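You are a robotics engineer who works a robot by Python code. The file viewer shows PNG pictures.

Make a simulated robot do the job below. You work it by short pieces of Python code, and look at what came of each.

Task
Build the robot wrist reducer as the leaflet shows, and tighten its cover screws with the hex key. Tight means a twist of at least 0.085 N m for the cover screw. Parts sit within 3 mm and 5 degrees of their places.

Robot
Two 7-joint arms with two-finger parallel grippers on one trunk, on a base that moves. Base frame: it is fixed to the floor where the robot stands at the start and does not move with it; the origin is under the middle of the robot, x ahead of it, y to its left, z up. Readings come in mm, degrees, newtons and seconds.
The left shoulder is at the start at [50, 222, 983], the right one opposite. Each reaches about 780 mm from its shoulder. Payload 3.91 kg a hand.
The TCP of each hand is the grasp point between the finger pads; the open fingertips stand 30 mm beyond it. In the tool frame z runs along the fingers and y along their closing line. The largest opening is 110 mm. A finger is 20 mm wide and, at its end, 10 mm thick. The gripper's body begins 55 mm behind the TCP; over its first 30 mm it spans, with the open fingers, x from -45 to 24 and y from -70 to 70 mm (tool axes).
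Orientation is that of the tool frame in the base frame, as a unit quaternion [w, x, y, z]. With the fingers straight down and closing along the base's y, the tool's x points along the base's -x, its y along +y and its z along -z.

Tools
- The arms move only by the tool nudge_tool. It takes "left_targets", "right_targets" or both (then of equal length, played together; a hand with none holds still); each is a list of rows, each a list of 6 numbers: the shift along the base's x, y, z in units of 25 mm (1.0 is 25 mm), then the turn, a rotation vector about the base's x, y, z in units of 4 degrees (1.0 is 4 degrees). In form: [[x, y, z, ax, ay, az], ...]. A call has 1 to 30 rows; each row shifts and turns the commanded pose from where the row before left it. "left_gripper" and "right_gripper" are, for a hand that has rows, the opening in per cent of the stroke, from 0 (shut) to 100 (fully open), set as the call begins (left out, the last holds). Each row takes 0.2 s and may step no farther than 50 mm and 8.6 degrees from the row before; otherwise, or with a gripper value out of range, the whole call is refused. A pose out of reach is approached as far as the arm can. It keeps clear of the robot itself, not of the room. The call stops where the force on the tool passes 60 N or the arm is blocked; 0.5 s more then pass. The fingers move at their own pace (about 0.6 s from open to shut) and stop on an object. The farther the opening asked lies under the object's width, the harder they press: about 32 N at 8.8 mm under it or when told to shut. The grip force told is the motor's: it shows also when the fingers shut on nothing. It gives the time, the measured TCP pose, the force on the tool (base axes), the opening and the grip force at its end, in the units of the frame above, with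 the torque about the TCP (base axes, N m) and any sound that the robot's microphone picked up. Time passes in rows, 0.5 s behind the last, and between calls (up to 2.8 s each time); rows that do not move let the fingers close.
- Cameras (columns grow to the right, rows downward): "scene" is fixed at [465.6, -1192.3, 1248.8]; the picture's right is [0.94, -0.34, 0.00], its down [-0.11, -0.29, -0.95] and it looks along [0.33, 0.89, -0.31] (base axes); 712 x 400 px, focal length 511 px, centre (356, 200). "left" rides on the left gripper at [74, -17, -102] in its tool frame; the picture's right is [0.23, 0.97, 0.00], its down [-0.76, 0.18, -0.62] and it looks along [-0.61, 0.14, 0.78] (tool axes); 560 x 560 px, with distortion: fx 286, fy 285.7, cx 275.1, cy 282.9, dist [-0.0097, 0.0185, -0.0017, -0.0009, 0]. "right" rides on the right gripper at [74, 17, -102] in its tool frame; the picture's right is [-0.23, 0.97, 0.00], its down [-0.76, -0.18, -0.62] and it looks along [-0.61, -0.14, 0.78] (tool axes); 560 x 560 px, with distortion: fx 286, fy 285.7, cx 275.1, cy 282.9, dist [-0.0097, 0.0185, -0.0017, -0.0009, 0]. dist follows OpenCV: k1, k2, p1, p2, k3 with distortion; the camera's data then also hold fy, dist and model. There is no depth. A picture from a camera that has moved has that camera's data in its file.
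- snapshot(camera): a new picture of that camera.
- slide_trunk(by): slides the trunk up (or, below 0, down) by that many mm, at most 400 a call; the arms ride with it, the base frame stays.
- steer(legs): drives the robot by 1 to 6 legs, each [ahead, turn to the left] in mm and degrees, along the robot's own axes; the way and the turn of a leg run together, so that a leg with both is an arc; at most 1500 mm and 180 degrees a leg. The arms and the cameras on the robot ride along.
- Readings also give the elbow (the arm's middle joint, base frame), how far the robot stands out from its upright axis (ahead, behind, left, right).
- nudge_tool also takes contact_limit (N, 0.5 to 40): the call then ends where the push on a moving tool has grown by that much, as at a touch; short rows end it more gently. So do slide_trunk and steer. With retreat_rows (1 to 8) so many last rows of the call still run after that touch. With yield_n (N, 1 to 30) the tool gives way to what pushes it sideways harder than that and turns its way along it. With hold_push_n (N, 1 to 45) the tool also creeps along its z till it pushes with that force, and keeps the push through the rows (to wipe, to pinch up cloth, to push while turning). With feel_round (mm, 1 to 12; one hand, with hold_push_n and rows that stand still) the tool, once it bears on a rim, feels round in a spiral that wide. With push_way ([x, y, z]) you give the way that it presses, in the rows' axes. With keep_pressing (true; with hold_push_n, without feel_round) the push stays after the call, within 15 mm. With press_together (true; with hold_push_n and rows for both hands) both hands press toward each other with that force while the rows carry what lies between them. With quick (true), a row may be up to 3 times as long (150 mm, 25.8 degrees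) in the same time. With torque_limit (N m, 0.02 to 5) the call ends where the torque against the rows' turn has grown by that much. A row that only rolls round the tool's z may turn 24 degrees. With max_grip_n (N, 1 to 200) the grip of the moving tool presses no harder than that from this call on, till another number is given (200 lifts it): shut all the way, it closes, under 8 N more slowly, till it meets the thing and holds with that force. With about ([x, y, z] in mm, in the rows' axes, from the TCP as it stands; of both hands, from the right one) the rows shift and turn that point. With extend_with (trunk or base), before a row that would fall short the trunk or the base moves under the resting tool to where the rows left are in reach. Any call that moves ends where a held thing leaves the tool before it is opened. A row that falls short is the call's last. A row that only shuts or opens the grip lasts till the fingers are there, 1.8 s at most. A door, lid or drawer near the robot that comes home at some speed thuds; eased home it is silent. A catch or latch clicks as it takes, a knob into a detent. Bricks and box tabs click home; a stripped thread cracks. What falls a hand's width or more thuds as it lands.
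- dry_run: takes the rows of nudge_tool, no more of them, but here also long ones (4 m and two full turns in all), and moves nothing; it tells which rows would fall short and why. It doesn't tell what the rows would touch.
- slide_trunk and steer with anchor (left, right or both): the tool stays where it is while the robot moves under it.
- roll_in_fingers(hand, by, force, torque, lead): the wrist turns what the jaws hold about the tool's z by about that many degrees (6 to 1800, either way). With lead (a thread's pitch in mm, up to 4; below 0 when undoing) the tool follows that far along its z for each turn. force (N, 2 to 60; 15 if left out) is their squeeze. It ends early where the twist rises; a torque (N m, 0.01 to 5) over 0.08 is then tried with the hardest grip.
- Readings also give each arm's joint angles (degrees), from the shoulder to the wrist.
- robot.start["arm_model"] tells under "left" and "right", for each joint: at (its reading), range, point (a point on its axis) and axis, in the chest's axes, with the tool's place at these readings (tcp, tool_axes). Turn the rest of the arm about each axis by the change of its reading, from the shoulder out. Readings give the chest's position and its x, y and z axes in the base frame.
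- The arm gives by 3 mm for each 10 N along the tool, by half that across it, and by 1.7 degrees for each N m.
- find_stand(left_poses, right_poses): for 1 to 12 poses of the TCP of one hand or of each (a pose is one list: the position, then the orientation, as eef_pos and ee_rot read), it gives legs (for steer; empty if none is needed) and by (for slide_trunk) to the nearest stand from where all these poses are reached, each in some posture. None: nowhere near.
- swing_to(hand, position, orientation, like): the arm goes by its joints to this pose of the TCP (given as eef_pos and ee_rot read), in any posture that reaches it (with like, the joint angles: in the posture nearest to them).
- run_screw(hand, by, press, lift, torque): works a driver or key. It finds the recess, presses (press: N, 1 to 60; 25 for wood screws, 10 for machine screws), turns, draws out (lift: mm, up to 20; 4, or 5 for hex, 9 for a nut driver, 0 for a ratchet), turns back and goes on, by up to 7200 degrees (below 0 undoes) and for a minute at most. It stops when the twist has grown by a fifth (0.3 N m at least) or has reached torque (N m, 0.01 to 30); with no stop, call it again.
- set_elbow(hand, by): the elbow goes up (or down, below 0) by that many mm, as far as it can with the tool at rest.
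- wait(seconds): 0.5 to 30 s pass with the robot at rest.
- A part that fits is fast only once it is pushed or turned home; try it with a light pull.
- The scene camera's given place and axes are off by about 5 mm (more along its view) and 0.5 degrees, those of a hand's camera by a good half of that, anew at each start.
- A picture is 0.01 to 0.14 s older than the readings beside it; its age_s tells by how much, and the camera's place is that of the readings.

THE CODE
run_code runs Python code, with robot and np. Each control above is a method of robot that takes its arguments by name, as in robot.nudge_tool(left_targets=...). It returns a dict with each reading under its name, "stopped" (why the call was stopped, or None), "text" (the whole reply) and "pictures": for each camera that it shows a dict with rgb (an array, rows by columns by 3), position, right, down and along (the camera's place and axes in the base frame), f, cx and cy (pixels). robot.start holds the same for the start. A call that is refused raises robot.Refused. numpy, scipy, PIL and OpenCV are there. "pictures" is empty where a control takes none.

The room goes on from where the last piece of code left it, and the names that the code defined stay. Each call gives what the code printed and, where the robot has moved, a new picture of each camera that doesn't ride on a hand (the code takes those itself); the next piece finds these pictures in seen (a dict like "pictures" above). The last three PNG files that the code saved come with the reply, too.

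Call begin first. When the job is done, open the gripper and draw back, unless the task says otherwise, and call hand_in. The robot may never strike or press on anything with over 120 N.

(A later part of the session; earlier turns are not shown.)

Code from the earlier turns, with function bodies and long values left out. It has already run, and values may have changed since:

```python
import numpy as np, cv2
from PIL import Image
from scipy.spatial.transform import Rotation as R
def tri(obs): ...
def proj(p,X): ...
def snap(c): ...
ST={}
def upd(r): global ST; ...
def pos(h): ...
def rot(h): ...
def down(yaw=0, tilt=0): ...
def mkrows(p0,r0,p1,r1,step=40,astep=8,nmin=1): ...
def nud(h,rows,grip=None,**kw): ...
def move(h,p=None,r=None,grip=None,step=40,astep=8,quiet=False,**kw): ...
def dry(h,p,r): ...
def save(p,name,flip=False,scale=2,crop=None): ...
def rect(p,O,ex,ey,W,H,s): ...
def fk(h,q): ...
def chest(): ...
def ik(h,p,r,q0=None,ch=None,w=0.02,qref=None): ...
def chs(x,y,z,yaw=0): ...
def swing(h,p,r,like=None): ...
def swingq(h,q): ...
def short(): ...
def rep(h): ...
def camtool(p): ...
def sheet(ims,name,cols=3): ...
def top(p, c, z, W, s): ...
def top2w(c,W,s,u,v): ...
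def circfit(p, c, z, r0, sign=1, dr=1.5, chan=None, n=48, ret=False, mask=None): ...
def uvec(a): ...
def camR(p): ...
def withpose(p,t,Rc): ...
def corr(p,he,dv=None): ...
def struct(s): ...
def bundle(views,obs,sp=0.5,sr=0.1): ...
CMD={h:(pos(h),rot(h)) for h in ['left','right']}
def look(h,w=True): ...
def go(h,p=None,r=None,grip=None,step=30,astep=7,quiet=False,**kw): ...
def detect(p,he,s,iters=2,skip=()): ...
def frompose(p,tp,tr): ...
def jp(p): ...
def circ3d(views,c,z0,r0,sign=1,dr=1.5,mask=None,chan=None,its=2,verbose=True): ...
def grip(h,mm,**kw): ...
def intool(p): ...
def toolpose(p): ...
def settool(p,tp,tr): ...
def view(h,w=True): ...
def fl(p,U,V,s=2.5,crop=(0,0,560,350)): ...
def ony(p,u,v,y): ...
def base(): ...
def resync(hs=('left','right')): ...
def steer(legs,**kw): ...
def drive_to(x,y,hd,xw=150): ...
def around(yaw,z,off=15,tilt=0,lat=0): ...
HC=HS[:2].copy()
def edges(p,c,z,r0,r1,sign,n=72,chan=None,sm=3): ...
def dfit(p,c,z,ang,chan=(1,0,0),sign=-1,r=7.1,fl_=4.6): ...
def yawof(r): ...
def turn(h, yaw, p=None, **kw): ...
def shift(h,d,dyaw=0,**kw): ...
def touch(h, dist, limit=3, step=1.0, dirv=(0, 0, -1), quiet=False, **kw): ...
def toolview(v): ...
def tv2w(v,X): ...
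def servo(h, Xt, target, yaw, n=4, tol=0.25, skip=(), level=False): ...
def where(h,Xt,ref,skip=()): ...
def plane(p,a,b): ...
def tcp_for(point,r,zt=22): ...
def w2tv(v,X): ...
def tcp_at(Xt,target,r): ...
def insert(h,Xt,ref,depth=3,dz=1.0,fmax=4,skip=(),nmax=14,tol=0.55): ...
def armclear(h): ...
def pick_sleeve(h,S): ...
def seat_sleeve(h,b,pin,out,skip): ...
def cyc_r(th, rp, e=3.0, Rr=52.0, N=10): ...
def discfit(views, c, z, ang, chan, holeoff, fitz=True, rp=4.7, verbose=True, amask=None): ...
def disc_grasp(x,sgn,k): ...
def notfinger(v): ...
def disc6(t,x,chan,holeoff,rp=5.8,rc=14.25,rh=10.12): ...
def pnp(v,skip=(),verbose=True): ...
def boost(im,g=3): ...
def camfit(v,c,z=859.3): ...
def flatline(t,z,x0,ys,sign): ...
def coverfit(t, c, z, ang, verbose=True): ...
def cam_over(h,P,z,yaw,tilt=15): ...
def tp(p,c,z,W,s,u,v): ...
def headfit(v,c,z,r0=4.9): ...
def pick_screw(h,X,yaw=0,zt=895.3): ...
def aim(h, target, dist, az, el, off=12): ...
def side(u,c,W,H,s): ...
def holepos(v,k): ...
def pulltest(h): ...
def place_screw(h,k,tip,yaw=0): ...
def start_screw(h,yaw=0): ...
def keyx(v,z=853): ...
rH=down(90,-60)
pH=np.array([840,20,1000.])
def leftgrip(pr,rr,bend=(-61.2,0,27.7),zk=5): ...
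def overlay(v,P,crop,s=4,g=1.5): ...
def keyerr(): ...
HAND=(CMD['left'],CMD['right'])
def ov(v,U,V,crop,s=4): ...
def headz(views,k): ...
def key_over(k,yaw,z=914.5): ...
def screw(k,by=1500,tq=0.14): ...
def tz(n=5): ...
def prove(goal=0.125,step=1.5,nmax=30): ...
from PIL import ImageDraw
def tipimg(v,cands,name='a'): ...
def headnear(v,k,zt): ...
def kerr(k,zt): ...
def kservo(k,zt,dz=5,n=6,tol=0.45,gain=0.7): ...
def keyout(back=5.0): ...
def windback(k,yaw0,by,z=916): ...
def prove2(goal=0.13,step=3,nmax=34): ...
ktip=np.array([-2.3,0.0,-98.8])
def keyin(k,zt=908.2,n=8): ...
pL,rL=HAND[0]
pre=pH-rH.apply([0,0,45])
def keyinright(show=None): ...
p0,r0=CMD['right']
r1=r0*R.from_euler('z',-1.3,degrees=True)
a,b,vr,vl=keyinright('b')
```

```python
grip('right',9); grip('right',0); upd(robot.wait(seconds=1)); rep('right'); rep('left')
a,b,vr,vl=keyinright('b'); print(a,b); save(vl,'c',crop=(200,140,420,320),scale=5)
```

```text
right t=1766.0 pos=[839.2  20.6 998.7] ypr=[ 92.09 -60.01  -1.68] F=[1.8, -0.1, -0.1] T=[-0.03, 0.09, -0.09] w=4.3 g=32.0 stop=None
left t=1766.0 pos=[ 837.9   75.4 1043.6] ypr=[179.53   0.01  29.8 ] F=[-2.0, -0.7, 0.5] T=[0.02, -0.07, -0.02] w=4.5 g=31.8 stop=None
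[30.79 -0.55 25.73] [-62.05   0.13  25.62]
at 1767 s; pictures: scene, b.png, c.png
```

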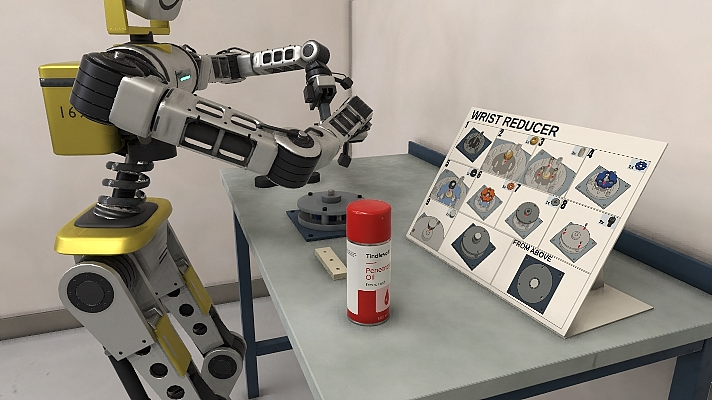

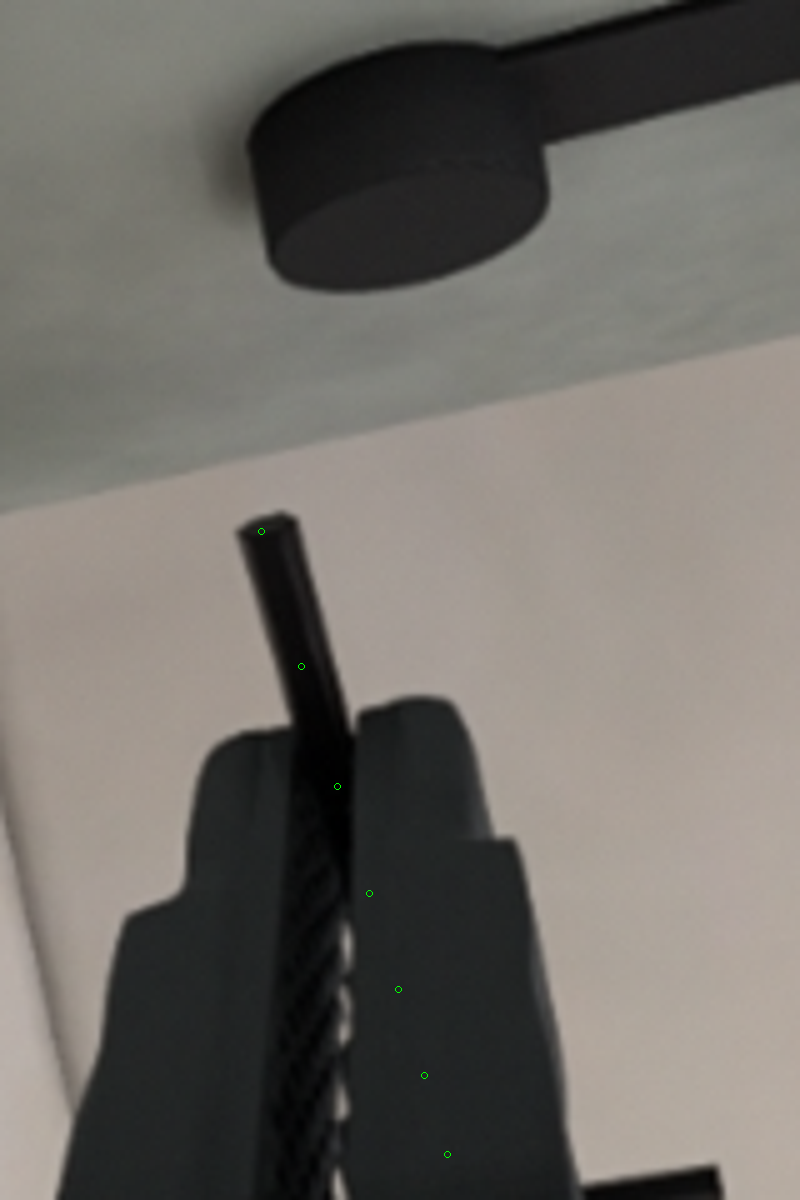

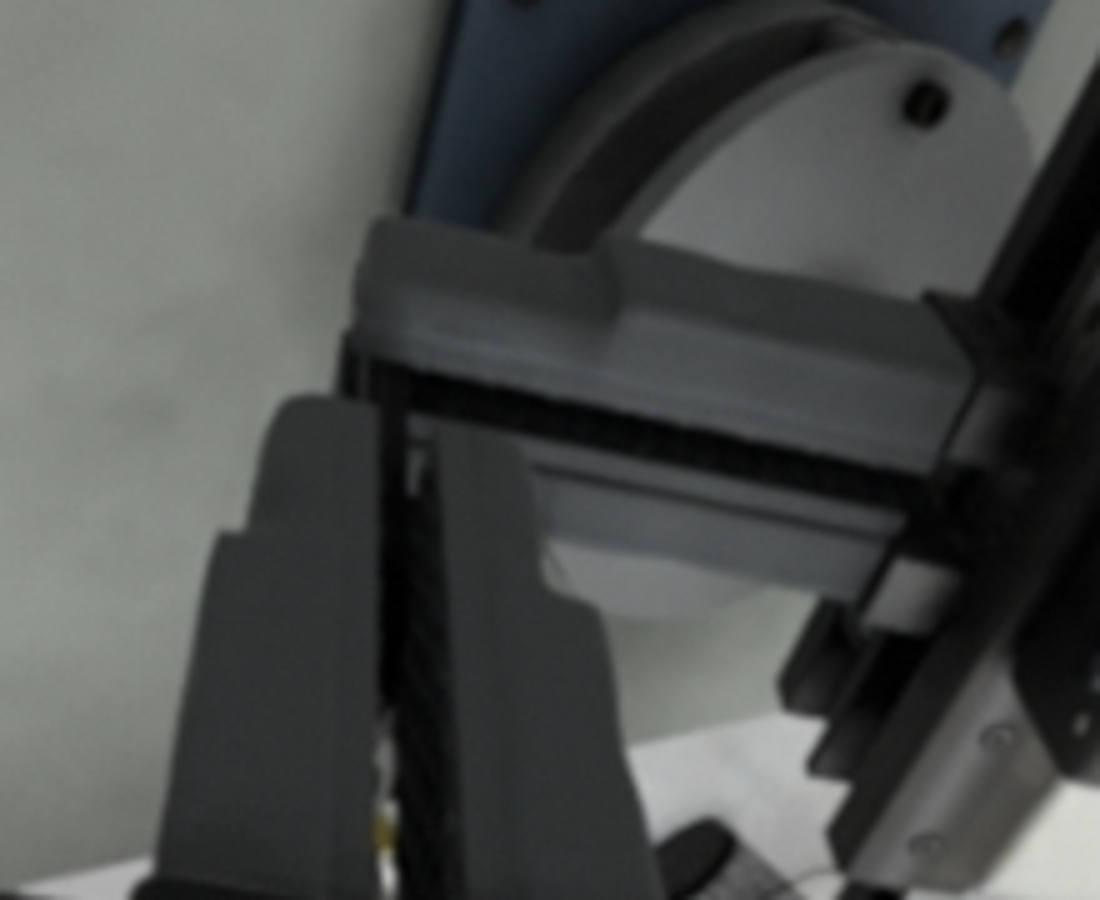

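```python
grip('left',22); upd(robot.wait(seconds=0.5)); rep('right')
p0,r0=CMD['left']; go('left',p0-r0.apply([0,0,55]),r0,step=5,contact_limit=4)
rep('right'); vr=view('right'); vl=view('left'); save(vr,'a'); save(vl,'b')
```

```text
right t=1768.5 pos=[838.9  20.6 998.7] ypr=[ 92.37 -60.    -1.84] F=[-0.2, -0.2, -0.2] T=[0.01, -0.01, 0.02] w=4.3 g=31.8 stop=None
left t=1771.2 pos=[ 838.7  103.1 1090.7] ypr=[179.53   0.01  29.8 ] F=[-0.2, -0.9, -0.1] T=[-0.03, 0.02, -0.02] w=21.6 g=0.2 stop=None
right t=1771.2 pos=[838.9  20.6 998.7] ypr=[ 92.37 -60.    -1.84] F=[-0.5, 0.3, 0.9] T=[0.0, -0.02, 0.01] w=4.3 g=32.0 stop=None
at 1772 s; pictures: scene, a.png, b.png
```

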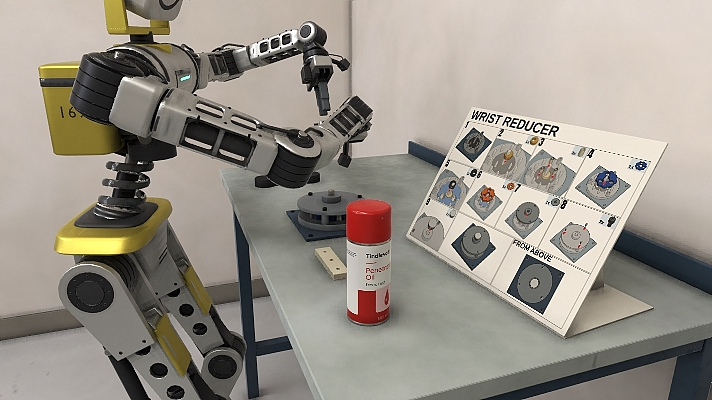

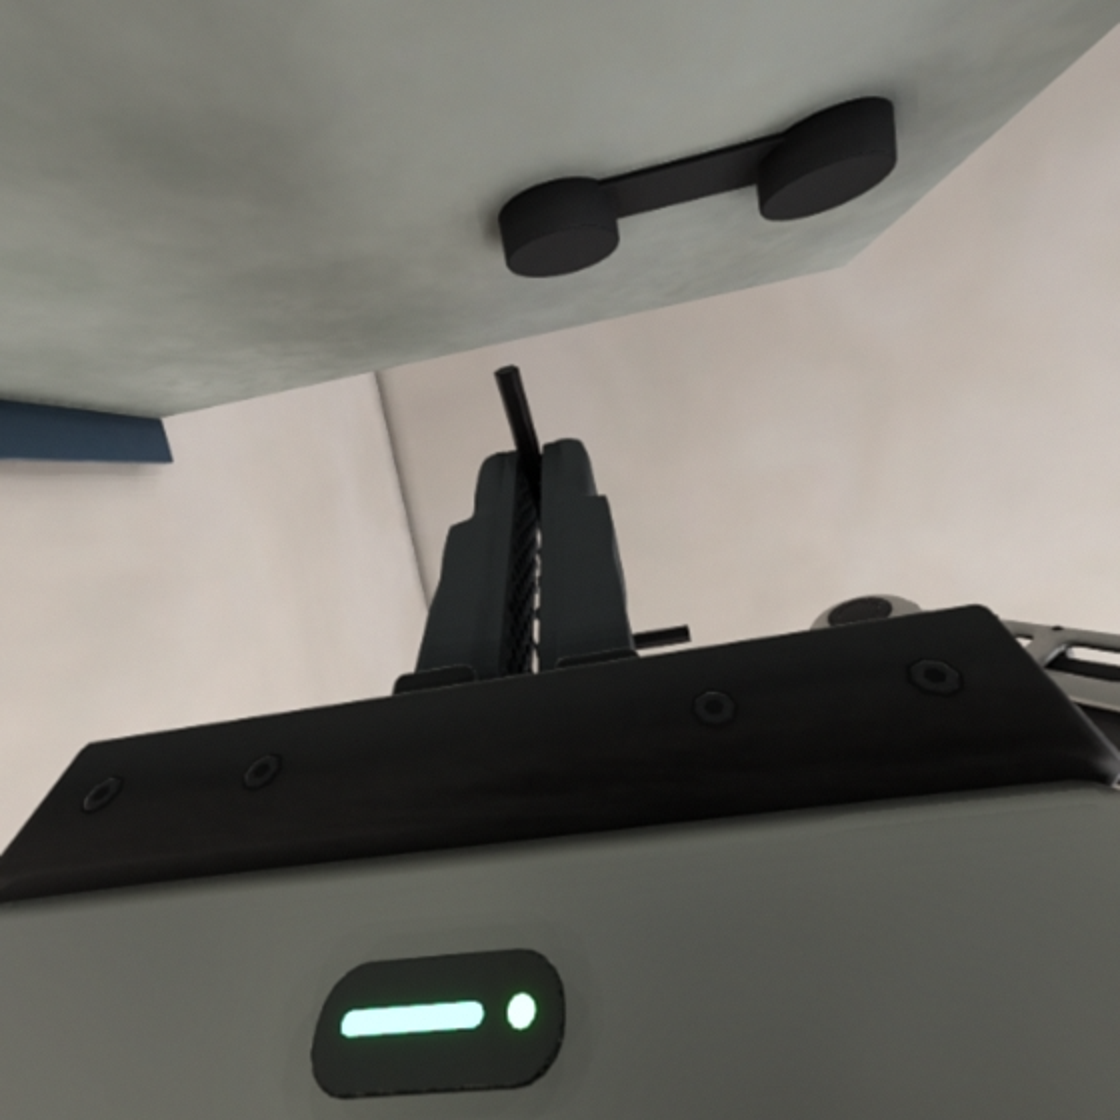

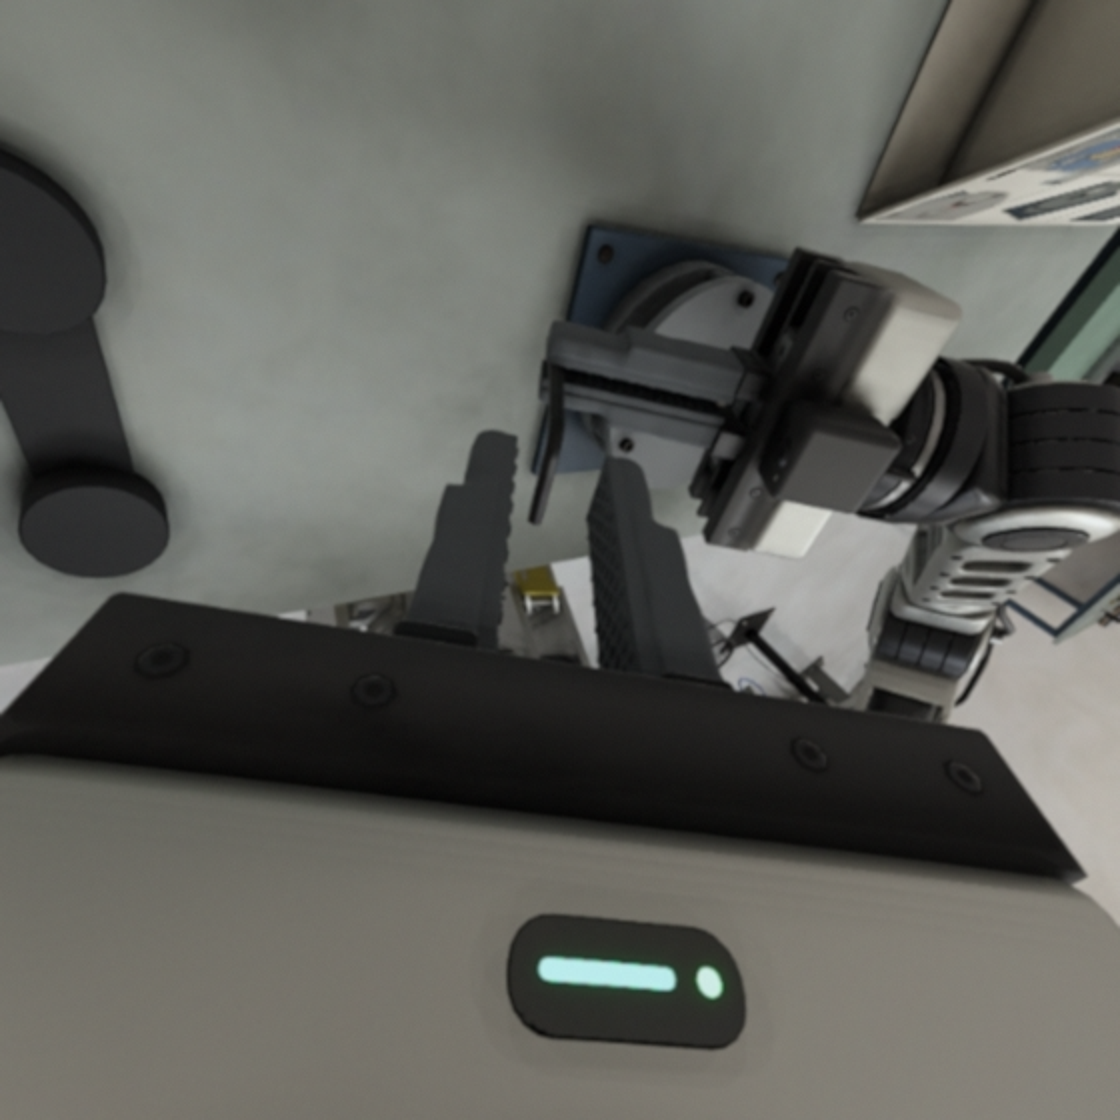

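```python
go('left',[800,170,1130],down(-120,-15),quiet=True); go('left',[760,200,1150],down(-50,-15),grip=100)
go('right',[840,-20,1040],rH,quiet=True,step=10)
go('right',[840,-120,1090],down(45,-15),quiet=True); print(armclear('right'),ST['right_elbow'])
upd(robot.set_elbow(hand='right',by=max(1230-ST['right_elbow'][2],1)))
go('right',[830,-380,1130],down(-20,0),quiet=True); print(armclear('right'),ST['right_elbow'],ST['right_joint angles'])
go('right',[829,-555.7,1090],down(-90,0)); print(armclear('right'),ST['right_elbow'],ST['right_joint angles'])
print(dry('right',[829,-555.7,880.6],down(-90)))
```

```text
left t=1777.3 pos=[ 759.3  200.  1149.9] ypr=[-50.05 -15.38   0.21] F=[-0.2, -0.9, 0.0] T=[0.01, 0.0, -0.02] w=110.1 g=0.1 stop=None
245 [655.4, -397.0, 1228.5]
245 [584.9, -516.6, 1245.1] [106.7, 31.1, -87.6, 76.7, 101.8, -104.2, 52.6]
right t=1786.7 pos=[ 829.  -556.8 1091.2] ypr=[-90.49  -0.    -0.16] F=[-0.5, 0.2, -1.3] T=[-0.01, -0.01, -0.03] w=4.3 g=32.4 stop=None
224 [548.4, -554.0, 1224.0] [103.4, 42.7, -91.8, 61.0, 95.3, -101.2, 93.9]
every row is in reach
at 1787 s; pictures: scene
```

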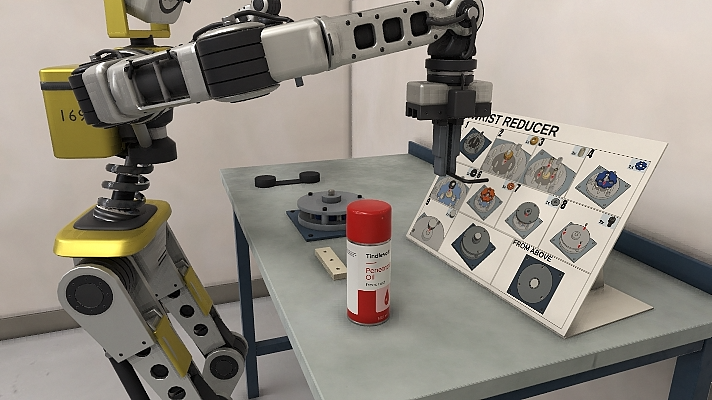

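```python
for z in (1020,970,930,900):
    ok=go('right',[829,-555.7,z],down(-90),step=10,contact_limit=4,quiet=True)
    print(z,ok,armclear('right'),ST['right_elbow'],pos('right'))
    if not ok: break
    if ST['right_elbow'][2]<1165:
        upd(robot.set_elbow(hand='right',by=1185-ST['right_elbow'][2])); print('   elbow',armclear('right'),ST['right_elbow'],pos('right'))
vr=view('right'); save(vr,'a')
```

```text
1020 True 180 [538.7, -560.8, 1195.4] [ 827.9 -555.4 1021.3]
970 True 143 [541.1, -565.5, 1175.5] [ 828.8 -555.6  968.5]
930 True 109 [544.7, -564.2, 1160.9] [ 829.2 -556.   931. ]
   elbow 114 [547.4, -560.4, 1180.8] [ 829.4 -556.   931.1]
900 True 89 [551.3, -555.8, 1167.1] [ 830.4 -557.2  899.9]
at 1798 s; pictures: scene, a.png
```

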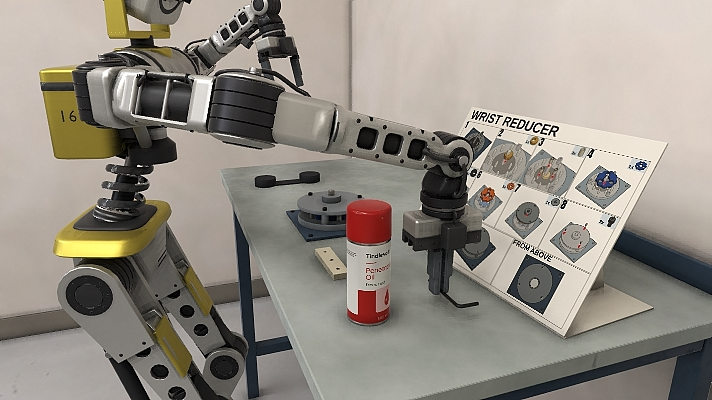

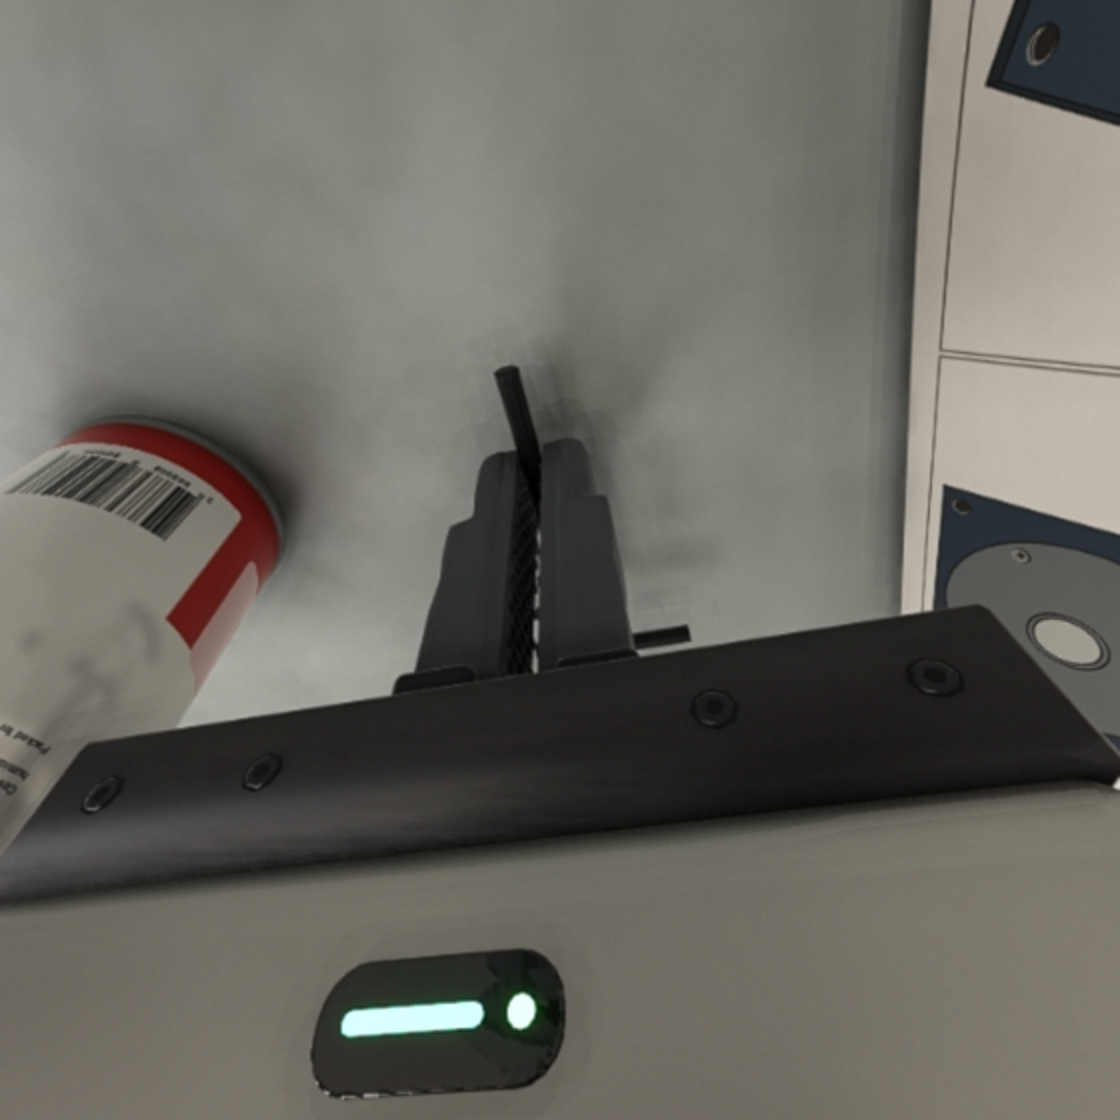

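```python
t=touch('right',21,limit=2.5,step=1.0); print(t,armclear('right'),ST['right_elbow'])
if t: shift('right',[0,0,0.7],quiet=True)
grip('right',16); upd(robot.wait(seconds=0.5)); rep('right')
go('right',[829,-555.7,940],down(-90),step=8,contact_limit=4); vr=view('right'); save(vr,'a'); print(keyx(vr))
go('right',[829,-555.7,1120],down(-90),step=15); print(armclear('right'),ST['right_elbow'])
```

```text
right t=1802.0 pos=[ 827.3 -555.   880.4] ypr=[-90.16   0.08  -0.08] F=[1.3, -0.2, 1.3] T=[0.0, 0.03, -0.01] w=4.3 g=32.0 stop=None
False 72 [551.4, -553.2, 1156.9]
right t=1803.6 pos=[ 827.2 -555.   880.4] ypr=[-90.16   0.08  -0.08] F=[0.0, 0.4, -0.9] T=[0.01, 0.0, -0.01] w=15.4 g=0.1 stop=None
right t=1806.4 pos=[ 828.5 -556.1  939.8] ypr=[-90.16   0.08  -0.08] F=[-1.0, 0.0, -0.6] T=[0.0, -0.02, 0.0] w=15.4 g=0.1 stop=None
829.2333333333354
right t=1809.8 pos=[ 829.8 -556.1 1119.8] ypr=[-90.   0.   0.] F=[-0.3, 0.6, 0.0] T=[-0.02, 0.02, 0.01] w=15.4 g=0.0 stop=None
254 [546.9, -542.5, 1254.0]
at 1810 s; pictures: scene, a.png
```

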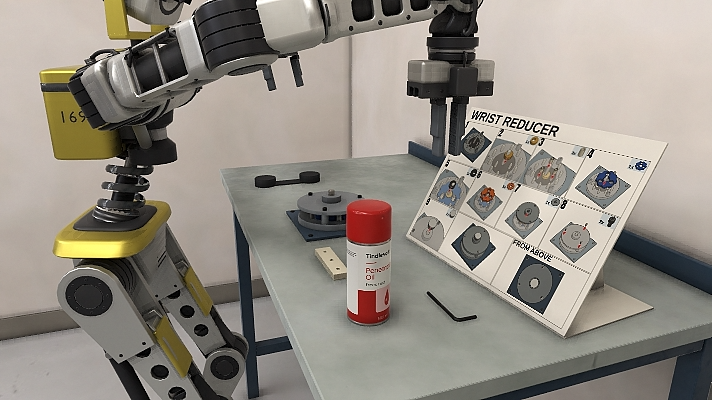

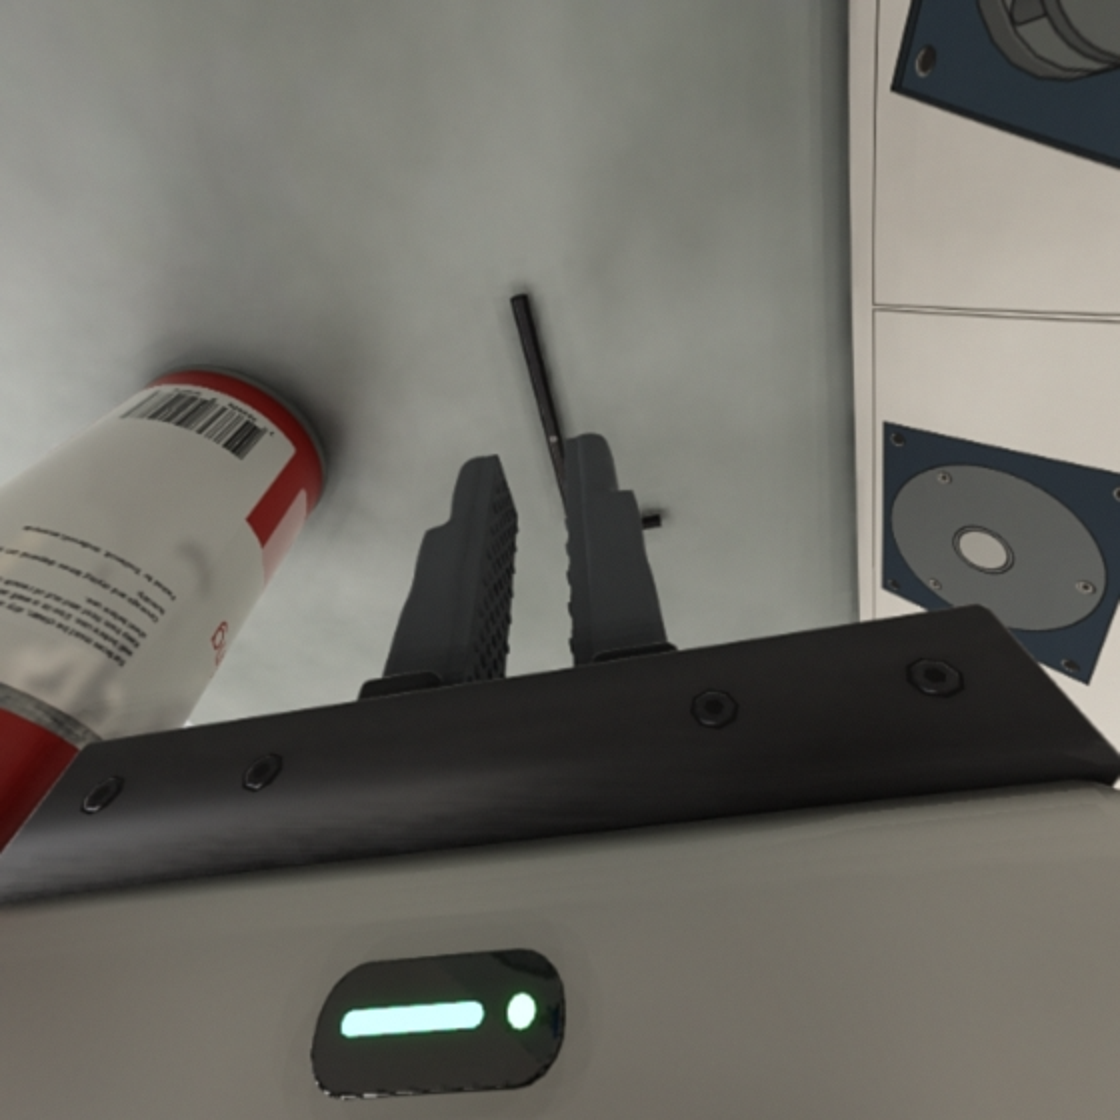

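```python
c,C=chest(); p,T,pts,ax=fk('left',ST['left_joint angles']); print([np.round(C@x+c).tolist() for x in pts],c)
print({k:v for k,v in robot.start['arm_model']['left'].items()} if isinstance(robot.start['arm_model']['left'],dict) else robot.start['arm_model']['left'])
```

```text
[[476.0, 52.0, 1168.0], [493.0, 114.0, 1168.0], [506.0, 202.0, 1168.0], [551.0, 406.0, 1178.0], [615.0, 363.0, 1232.0], [728.0, 238.0, 1333.0], [737.0, 227.0, 1280.0]] [ 386.6  -87.6 1168.2]
{'at': [148.1, 5.85, -99.29, 59.73, -36.29, 115.16, -118.32], 'range': [[-66.0, 170.0], [-23.0, 147.0], [-147.0, 147.0], [2.0, 144.0], [-164.0, 164.0], [-115.0, 115.0], [-172.0, 172.0]], 'point': [[50.0, 157.8, 0.0], [50.0, 222.2, 0.0], [96.9, 231.3, 75.4], [210.2, 233.0, 251.3], [257.0, 171.2, 305.2], [341.0, 15.2, 388.6], [341.1, 15.2, 333.6]], 'axis': [[0.0, -1.0, 0.0], [-0.849, 0.0, 0.5284], [-0.5257, -0.102, -0.8445], [0.8291, 0.1606, -0.5355], [-0.4292, 0.7965, -0.4258], [0.8803, 0.4744, 0.0001], [-0.0004, 0.0006, 1.0]], 'slides': [False, False, False, False, False, False, False], 'tcp': [341.1, 15.1, 198.6], 'tool_axes': [[-1.0, -0.0001, -0.0004], [-0.0001, 1.0, -0.0006], [0.0004, -0.0006, -1.0]]}
at 1810 s; pictures: none, as the robot has not moved
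```

```python
LF=np.array([[898,-293,850],[943,-710,850],[1095,-697,1110],[1045,-274,1110]],float)
ss=np.linspace(0,1,14); tt=np.linspace(0,1,22)
LFP=np.array([(LF[0]*(1-t)+LF[1]*t)*(1-s)+(LF[3]*(1-t)+LF[2]*t)*s for s in ss for t in tt])
# rib (triangle) and housing, can, rail/wall as point clouds
RIB=np.array([np.array([905,-370,850])*(1-a-b)+np.array([1090,-355,850])*a+np.array([1030,-360,1070])*b for a in np.linspace(0,1,9) for b in np.linspace(0,1,9) if a+b<=1])
HOU=np.array([[HC[0]+r*np.cos(a),HC[1]+r*np.sin(a),z] for r,z in ((0,928),(22,916),(50,903),(76,909)) for a in np.linspace(0,6.28,12)])
CANP=np.array([[712+32*np.cos(a),-554+32*np.sin(a),z] for z in (900,960,1022) for a in np.linspace(0,6.28,10)])
def body(h,q,ch):
    c,C=ch; p,T,pts,ax=fk(h,q); P=[C@x+c for x in pts]; p=C@p+c; T=C@T; S=[]
    for a,b,r0,r1 in ((P[1],P[3],62,62),(P[3],P[5],58,42),(P[5],p-T[:,2]*100,45,45)):
        for s in np.linspace(0,1,10): S.append([*(a+(b-a)*s),r0+(r1-r0)*s])
    for x in (-45,24):
        for y in (-62,0,62):
            for z in (-55,-100): S.append([*(p+T@[x,y,z]),2])
    S.append([*(p+T@[74,-17 if h=='left' else 17,-108]),28])
    return np.array(S)
def clear(S):
    o={}
    for n,X in (('leaf',LFP),('rib',RIB),('hous',HOU),('can',CANP)):
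        o[n]=float((np.linalg.norm(S[:,None,:3]-X[None],axis=2).min(1)-S[:,3]).min())
    o['wall']=float((1275-S[:,0]-S[:,3]).min()); m=(S[:,0]+S[:,3])>595
    o['table']=float((S[m,2]-S[m,3]-850).min()) if m.any() else 999
    return {k:round(v) for k,v in o.items()}
KN=np.array([1211,-431,859.])
def kpose(az,el,kn=None,back=0):
    kn=KN if kn is None else kn
    r=down(az,-(90-el))*R.from_euler('z',180,degrees=True)   # camera on the upper side
    low=r.apply([-10,0,30])   # lower fingertip corner
    p=np.array([kn[0],kn[1],853.0])-low
    return p-r.apply([0,0,back]),r
p,r=kpose(-50,38); print(p,r.as_matrix().round(2))
res=[]
for bx,by,hd in [(440,-230,-20),(440,-280,-20),(440,-330,-20),(430,-280,-30),(430,-230,-30),(470,-330,-10),(490,-380,0),(386,-88,-15)]:
  for cz in (1080,1150):
    for az,el in ((-35,38),(-50,38),(-60,38)):
        p,r=kpose(az,el); ch=chs(bx,by,cz,hd)
        q,e,elb,m=ik('left',p,r,q0=[80,25,-85,40,85,-20,-90],ch=ch)
        print(bx,by,hd,cz,az,el,np.round(q).tolist(),round(e,1),np.round(elb).tolist(),round(m),clear(body('left',q,ch)))
```

```text
af': -3, 'rib': 7, 'hous': 52, 'can': 317, 'wall': 59, 'table': 23}
440 -230 -20 1150 -35 38 [76.0, -5.0, -102.0, 11.0, 90.0, -19.0, -172.0] 22.2 [815.0, -177.0, 1072.0] 0 {'leaf': -34, 'rib': -20, 'hous': 89, 'can': 292, 'wall': 85, 'table': 27}
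440 -230 -20 1150 -50 38 [78.0, 4.0, -108.0, 27.0, 90.0, -15.0, -172.0] 41.6 [836.0, -137.0, 1082.0] 0 {'leaf': -27, 'rib': -12, 'hous': 102, 'can': 324, 'wall': 85, 'table': 23}
440 -230 -20 1150 -60 38 [76.0, -1.0, -112.0, 8.0, -25.0, 28.0, -60.0] 40.6 [824.0, -160.0, 1072.0] 6 {'leaf': -7, 'rib': 9, 'hous': 89, 'can': 319, 'wall': 71, 'table': 27}
440 -280 -20 1080 -35 38 [84.0, 10.0, -98.0, 32.0, 83.0, -29.0, -165.0] 0.0 [851.0, -159.0, 1045.0] 7 {'leaf': -35, 'rib': -12, 'hous': 63, 'can': 314, 'wall': 64, 'table': 26}
440 -280 -20 1080 -50 38 [86.0, 16.0, -105.0, 42.0, 90.0, -22.0, -172.0] 27.7 [858.0, -127.0, 1055.0] 0 {'leaf': -16, 'rib': -4, 'hous': 74, 'can': 336, 'wall': 70, 'table': 20}
440 -280 -20 1080 -60 38 [84.0, 3.0, -131.0, 8.0, -5.0, 40.0, -61.0] 13.2 [841.0, -188.0, 1036.0] 6 {'leaf': -9, 'rib': 6, 'hous': 58, 'can': 295, 'wall': 45, 'table': 24}
440 -280 -20 1150 -35 38 [77.0, 4.0, -102.0, 21.0, 90.0, -21.0, -172.0] 4.8 [836.0, -185.0, 1077.0] 0 {'leaf': -35, 'rib': -16, 'hous': 100, 'can': 295, 'wall': 69, 'table': 26}
440 -280 -20 1150 -50 38 [79.0, 12.0, -109.0, 36.0, 90.0, -15.0, -172.0] 33.2 [850.0, -144.0, 1090.0] 0 {'leaf': -24, 'rib': -9, 'hous': 111, 'can': 325, 'wall': 76, 'table': 22}
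440 -280 -20 1150 -60 38 [76.0, 3.0, -114.0, 8.0, -18.0, 33.0, -66.0] 24.9 [833.0, -188.0, 1072.0] 6 {'leaf': -17, 'rib': 2, 'hous': 95, 'can': 296, 'wall': 56, 'table': 26}
440 -330 -20 1080 -35 38 [87.0, 21.0, -105.0, 46.0, 82.0, -26.0, -158.0] 0.0 [860.0, -152.0, 1061.0] 14 {'leaf': -33, 'rib': -12, 'hous': 75, 'can': 318, 'wall': 64, 'table': 26}
440 -330 -20 1080 -50 38 [88.0, 25.0, -107.0, 51.0, 90.0, -21.0, -172.0] 26.3 [861.0, -133.0, 1063.0] 0 {'leaf': -18, 'rib': -4, 'hous': 78, 'can': 329, 'wall': 67, 'table': 20}
440 -330 -20 1080 -60 38 [84.0, 8.0, -135.0, 8.0, 2.0, 46.0, -66.0] 1.8 [848.0, -213.0, 1037.0] 6 {'leaf': -19, 'rib': 17, 'hous': 67, 'can': 271, 'wall': 33, 'table': 26}
440 -330 -20 1150 -35 38 [78.0, 16.0, -103.0, 36.0, 84.0, -20.0, -165.0] 0.0 [852.0, -174.0, 1086.0] 7 {'leaf': -43, 'rib': -12, 'hous': 109, 'can': 309, 'wall': 64, 'table': 26}
440 -330 -20 1150 -50 38 [80.0, 8.0, -135.0, 16.0, 1.0, 29.0, -61.0] 0.0 [846.0, -209.0, 1086.0] 12 {'leaf': -27, 'rib': 20, 'hous': 115, 'can': 281, 'wall': 44, 'table': 26}
440 -330 -20 1150 -60 38 [78.0, 7.0, -134.0, 8.0, 7.0, 39.0, -73.0] 12.9 [841.0, -214.0, 1072.0] 6 {'leaf': -22, 'rib': 6, 'hous': 103, 'can': 274, 'wall': 44, 'table': 26}
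430 -280 -30 1080 -35 38 [84.0, 31.0, -96.0, 52.0, 66.0, -31.0, -148.0] 0.0 [881.0, -127.0, 1048.0] 24 {'leaf': -24, 'rib': -12, 'hous': 71, 'can': 335, 'wall': 64, 'table': 26}
430 -280 -30 1080 -50 38 [87.0, 33.0, -105.0, 52.0, 90.0, -22.0, -172.0] 16.6 [882.0, -116.0, 1062.0] 0 {'leaf': -7, 'rib': 7, 'hous': 82, 'can': 350, 'wall': 59, 'table': 22}
430 -280 -30 1080 -60 38 [85.0, 26.0, -104.0, 30.0, -40.0, 36.0, -50.0] 0.0 [879.0, -150.0, 1051.0] 28 {'leaf': 9, 'rib': 18, 'hous': 71, 'can': 330, 'wall': 31, 'table': 26}
430 -280 -30 1150 -35 38 [77.0, 26.0, -99.0, 43.0, 67.0, -22.0, -148.0] 0.0 [873.0, -147.0, 1086.0] 24 {'leaf': -36, 'rib': -12, 'hous': 112, 'can': 327, 'wall': 64, 'table': 26}
430 -280 -30 1150 -50 38 [80.0, 29.0, -108.0, 46.0, 90.0, -15.0, -172.0] 20.4 [877.0, -133.0, 1099.0] 0 {'leaf': -18, 'rib': 3, 'hous': 123, 'can': 344, 'wall': 62, 'table': 23}
430 -280 -30 1150 -60 38 [77.0, 15.0, -122.0, 8.0, -5.0, 39.0, -70.0] 2.7 [858.0, -201.0, 1072.0] 6 {'leaf': -17, 'rib': 16, 'hous': 102, 'can': 292, 'wall': 34, 'table': 26}
430 -230 -30 1080 -35 38 [85.0, 19.0, -102.0, 38.0, 75.0, -29.0, -152.0] 0.0 [872.0, -136.0, 1052.0] 20 {'leaf': -27, 'rib': -12, 'hous': 74, 'can': 330, 'wall': 64, 'table': 26}
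430 -230 -30 1080 -50 38 [86.0, 24.0, -103.0, 43.0, 90.0, -23.0, -172.0] 18.8 [877.0, -113.0, 1055.0] 0 {'leaf': -6, 'rib': 6, 'hous': 81, 'can': 352, 'wall': 61, 'table': 22}
430 -230 -30 1080 -60 38 [85.0, 10.0, -141.0, 8.0, 5.0, 40.0, -59.0] 4.8 [857.0, -176.0, 1037.0] 6 {'leaf': -3, 'rib': 14, 'hous': 58, 'can': 312, 'wall': 36, 'table': 25}
430 -230 -30 1150 -35 38 [76.0, 13.0, -94.0, 24.0, 77.0, -23.0, -163.0] 0.0 [854.0, -165.0, 1075.0] 9 {'leaf': -40, 'rib': -12, 'hous': 99, 'can': 313, 'wall': 64, 'table': 26}
430 -230 -30 1150 -50 38 [79.0, 20.0, -106.0, 36.0, 90.0, -16.0, -172.0] 24.3 [868.0, -130.0, 1089.0] 0 {'leaf': -17, 'rib': 0, 'hous': 116, 'can': 341, 'wall': 67, 'table': 23}
430 -230 -30 1150 -60 38 [76.0, 10.0, -114.0, 8.0, -18.0, 33.0, -63.0] 16.4 [849.0, -175.0, 1072.0] 6 {'leaf': -8, 'rib': 4, 'hous': 96, 'can': 313, 'wall': 48, 'table': 26}
470 -330 -10 1080 -35 38 [84.0, 6.0, -100.0, 39.0, 82.0, -28.0, -164.0] 0.0 [852.0, -158.0, 1048.0] 8 {'leaf': -34, 'rib': -12, 'hous': 65, 'can': 315, 'wall': 64, 'table': 26}
470 -330 -10 1080 -50 38 [87.0, 11.0, -107.0, 47.0, 90.0, -21.0, -172.0] 28.9 [855.0, -134.0, 1059.0] 0 {'leaf': -20, 'rib': -7, 'hous': 75, 'can': 332, 'wall': 70, 'table': 20}
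470 -330 -10 1080 -60 38 [83.0, -3.0, -111.0, 8.0, -26.0, 43.0, -62.0] 9.4 [841.0, -204.0, 1037.0] 6 {'leaf': -17, 'rib': 9, 'hous': 63, 'can': 279, 'wall': 41, 'table': 25}
470 -330 -10 1150 -35 38 [78.0, 1.0, -104.0, 28.0, 90.0, -20.0, -172.0] 2.1 [841.0, -184.0, 1081.0] 0 {'leaf': -38, 'rib': -14, 'hous': 104, 'can': 298, 'wall': 66, 'table': 26}
470 -330 -10 1150 -50 38 [78.0, -6.0, -143.0, 8.0, 6.0, 30.0, -60.0] 7.3 [830.0, -213.0, 1072.0] 4 {'leaf': -34, 'rib': 18, 'hous': 101, 'can': 272, 'wall': 52, 'table': 26}
470 -330 -10 1150 -60 38 [76.0, -3.0, -112.0, 8.0, -21.0, 36.0, -69.0] 20.7 [833.0, -204.0, 1072.0] 6 {'leaf': -22, 'rib': -1, 'hous': 100, 'can': 280, 'wall': 52, 'table': 26}
490 -380 0 1080 -35 38 [85.0, -0.0, -102.0, 38.0, 90.0, -27.0, -172.0] 2.4 [836.0, -178.0, 1050.0] 0 {'leaf': -41, 'rib': -15, 'hous': 69, 'can': 292, 'wall': 66, 'table': 25}
490 -380 0 1080 -50 38 [88.0, 5.0, -109.0, 48.0, 90.0, -19.0, -172.0] 37.2 [838.0, -151.0, 1062.0] 0 {'leaf': -31, 'rib': -16, 'hous': 76, 'can': 310, 'wall': 77, 'table': 18}
490 -380 0 1080 -60 38 [83.0, -9.0, -118.0, 8.0, -17.0, 45.0, -66.0] 15.2 [828.0, -223.0, 1037.0] 6 {'leaf': -25, 'rib': 4, 'hous': 67, 'can': 255, 'wall': 47, 'table': 24}
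490 -380 0 1150 -35 38 [78.0, -4.0, -107.0, 31.0, 90.0, -19.0, -172.0] 9.1 [828.0, -196.0, 1084.0] 0 {'leaf': -29, 'rib': -22, 'hous': 108, 'can': 285, 'wall': 73, 'table': 25}
490 -380 0 1150 -50 38 [77.0, -12.0, -133.0, 8.0, -4.0, 32.0, -63.0] 12.3 [818.0, -232.0, 1072.0] 6 {'leaf': -39, 'rib': 14, 'hous': 102, 'can': 250, 'wall': 57, 'table': 26}
490 -380 0 1150 -60 38 [76.0, -9.0, -115.0, 8.0, -18.0, 38.0, -72.0] 26.5 [820.0, -224.0, 1073.0] 6 {'leaf': -32, 'rib': 3, 'hous': 102, 'can': 258, 'wall': 58, 'table': 26}
386 -88 -15 1080 -35 38 [80.0, -18.0, -96.0, 8.0, 74.0, -16.0, -160.0] 141.1 [725.0, -65.0, 1030.0] 5 {'leaf': -16, 'rib': 14, 'hous': 39, 'can': 307, 'wall': 178, 'table': 32}
386 -88 -15 1080 -50 38 [81.0, -16.0, -106.0, 11.0, 90.0, -14.0, -172.0] 144.6 [733.0, -54.0, 1031.0] 0 {'leaf': -9, 'rib': 9, 'hous': 43, 'can': 315, 'wall': 175, 'table': 27}
386 -88 -15 1080 -60 38 [82.0, -14.0, -110.0, 15.0, 90.0, -12.0, -172.0] 152.7 [739.0, -47.0, 1033.0] 0 {'leaf': -8, 'rib': 8, 'hous': 44, 'can': 313, 'wall': 175, 'table': 22}
386 -88 -15 1150 -35 38 [73.0, -18.0, -66.0, 8.0, 42.0, -15.0, -161.0] 155.4 [721.0, -62.0, 1075.0] 5 {'leaf': -19, 'rib': 3, 'hous': 70, 'can': 306, 'wall': 187, 'table': 49}
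386 -88 -15 1150 -50 38 [76.0, -16.0, -108.0, 11.0, 90.0, -10.0, -172.0] 158.4 [728.0, -52.0, 1076.0] 0 {'leaf': -14, 'rib': 7, 'hous': 72, 'can': 313, 'wall': 184, 'table': 44}
386 -88 -15 1150 -60 38 [78.0, -17.0, -145.0, 8.0, -0.0, 12.0, -51.0] 163.1 [730.0, -50.0, 1076.0] 2 {'leaf': -2, 'rib': 18, 'hous': 75, 'can': 321, 'wall': 177, 'table': 44}
at 1810 s; pictures: none, as the robot has not moved
```

```python
go('right',[700,-500,1180],down(-20,-15),grip=100); print(ST['right_elbow'])
def kori(az,el,up=True):
    r=down(az,-(90-el))
    return r*R.from_euler('z',180,degrees=True) if up else r
for p,az,el in (([1080,-110,1020],-60,20),([1000,-120,1060],-45,25),([1130,-60,1020],-75,20)):
    r=kori(az,el,False); q,e,elb,m=ik('left',p,r,q0=ST['left_joint angles']); print(np.round(q),round(e,1),elb,round(m),clear(body('left',q,chest())), dry('left',p,r))
```

```text
right t=1812.4 pos=[ 698.2 -499.6 1180.5] ypr=[-20.23 -14.81   0.07] F=[-0.4, -0.5, 0.3] T=[0.03, 0.01, 0.02] w=109.9 g=0.1 stop=None
[414.4, -599.4, 1248.8]
[ 71.  39. -73.  67. 118. -26. -47.] 0.0 [ 761.54  219.87 1097.24] 46 {'leaf': 166, 'rib': 250, 'hous': 172, 'can': 505, 'wall': 157, 'table': 109} every row is in reach
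[ 81.  48. -84. 101.  45. -34.  44.] 0.0 [ 750.22  260.6  1138.64] 43 {'leaf': 168, 'rib': 242, 'hous': 126, 'can': 446, 'wall': 251, 'table': 161} every row is in reach
[ 80.  18. -70.   8. 143. -68. -90.] 7.5 [ 787.05  112.74 1126.89] 6 {'leaf': 231, 'rib': 316, 'hous': 224, 'can': 584, 'wall': 100, 'table': 110} left hand would fall short: row 5 (row 5: the arm is stretched; short by 12.0 mm and 1.0 degrees; no clear posture reaches the last pose from here; it does with the base 100.0 mm ahead and 0.0 to the left; it does with the tool turned by [22.0, -2.0, 20.0] degrees about the base axes; with extend_with the robot looks for a place from which the rows are in reach)
at 1812 s; pictures: scene
```

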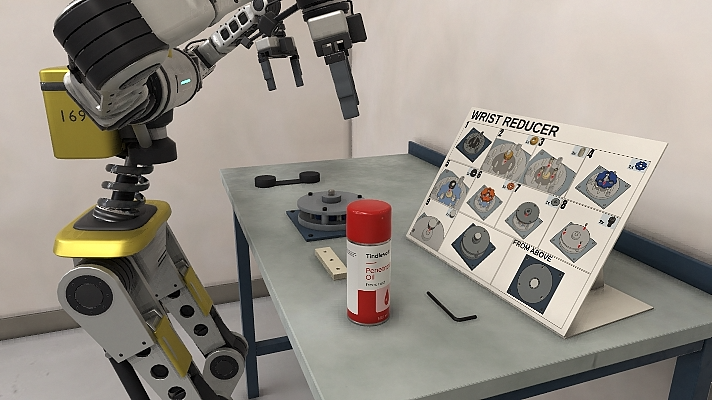

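```python
VK=[]
go('left',[900,60,1120],kori(-55,55,False),quiet=True)
for i,(p,az,el) in enumerate((([1010,-130,1010],-50,42),([1090,-140,990],-68,40))):
    r=kori(az,el,False); q,e,elb,m=ik('left',p,r,q0=ST['left_joint angles']); print(np.round(q),round(e,1),elb,round(m),clear(body('left',q,chest())), dry('left',p,r))
    if e<1:
        go('left',p,r,step=20); v=view('left'); VK.append(v); save(v,'ab'[i],flip=True); print(ST['left_elbow'])
```

```text
[ 73.  39. -72.  88.  66. -50.  14.] 0.0 [ 763.93  219.55 1105.99] 56 {'leaf': 131, 'rib': 209, 'hous': 123, 'can': 434, 'wall': 222, 'table': 149} every row is in reach
left t=1817.4 pos=[1010.8 -128.6 1010.2] ypr=[-50.23 -47.84   0.28] F=[0.0, -0.2, 1.0] T=[0.0, 0.02, -0.01] w=110.1 g=0.1 stop=None
[761.6, 219.8, 1103.6]
[ 74.  21. -59.  43.  95. -56. -46.] 0.0 [ 781.26  131.23 1098.33] 41 {'leaf': 124, 'rib': 207, 'hous': 184, 'can': 480, 'wall': 131, 'table': 125} every row is in reach
left t=1819.6 pos=[1090.3 -138.1  988.6] ypr=[-68.24 -50.02   0.19] F=[0.2, 0.2, -0.8] T=[-0.01, 0.01, 0.01] w=110.1 g=0.1 stop=None
[781.5, 132.6, 1098.9]
at 1820 s; pictures: scene, a.png, b.png
```

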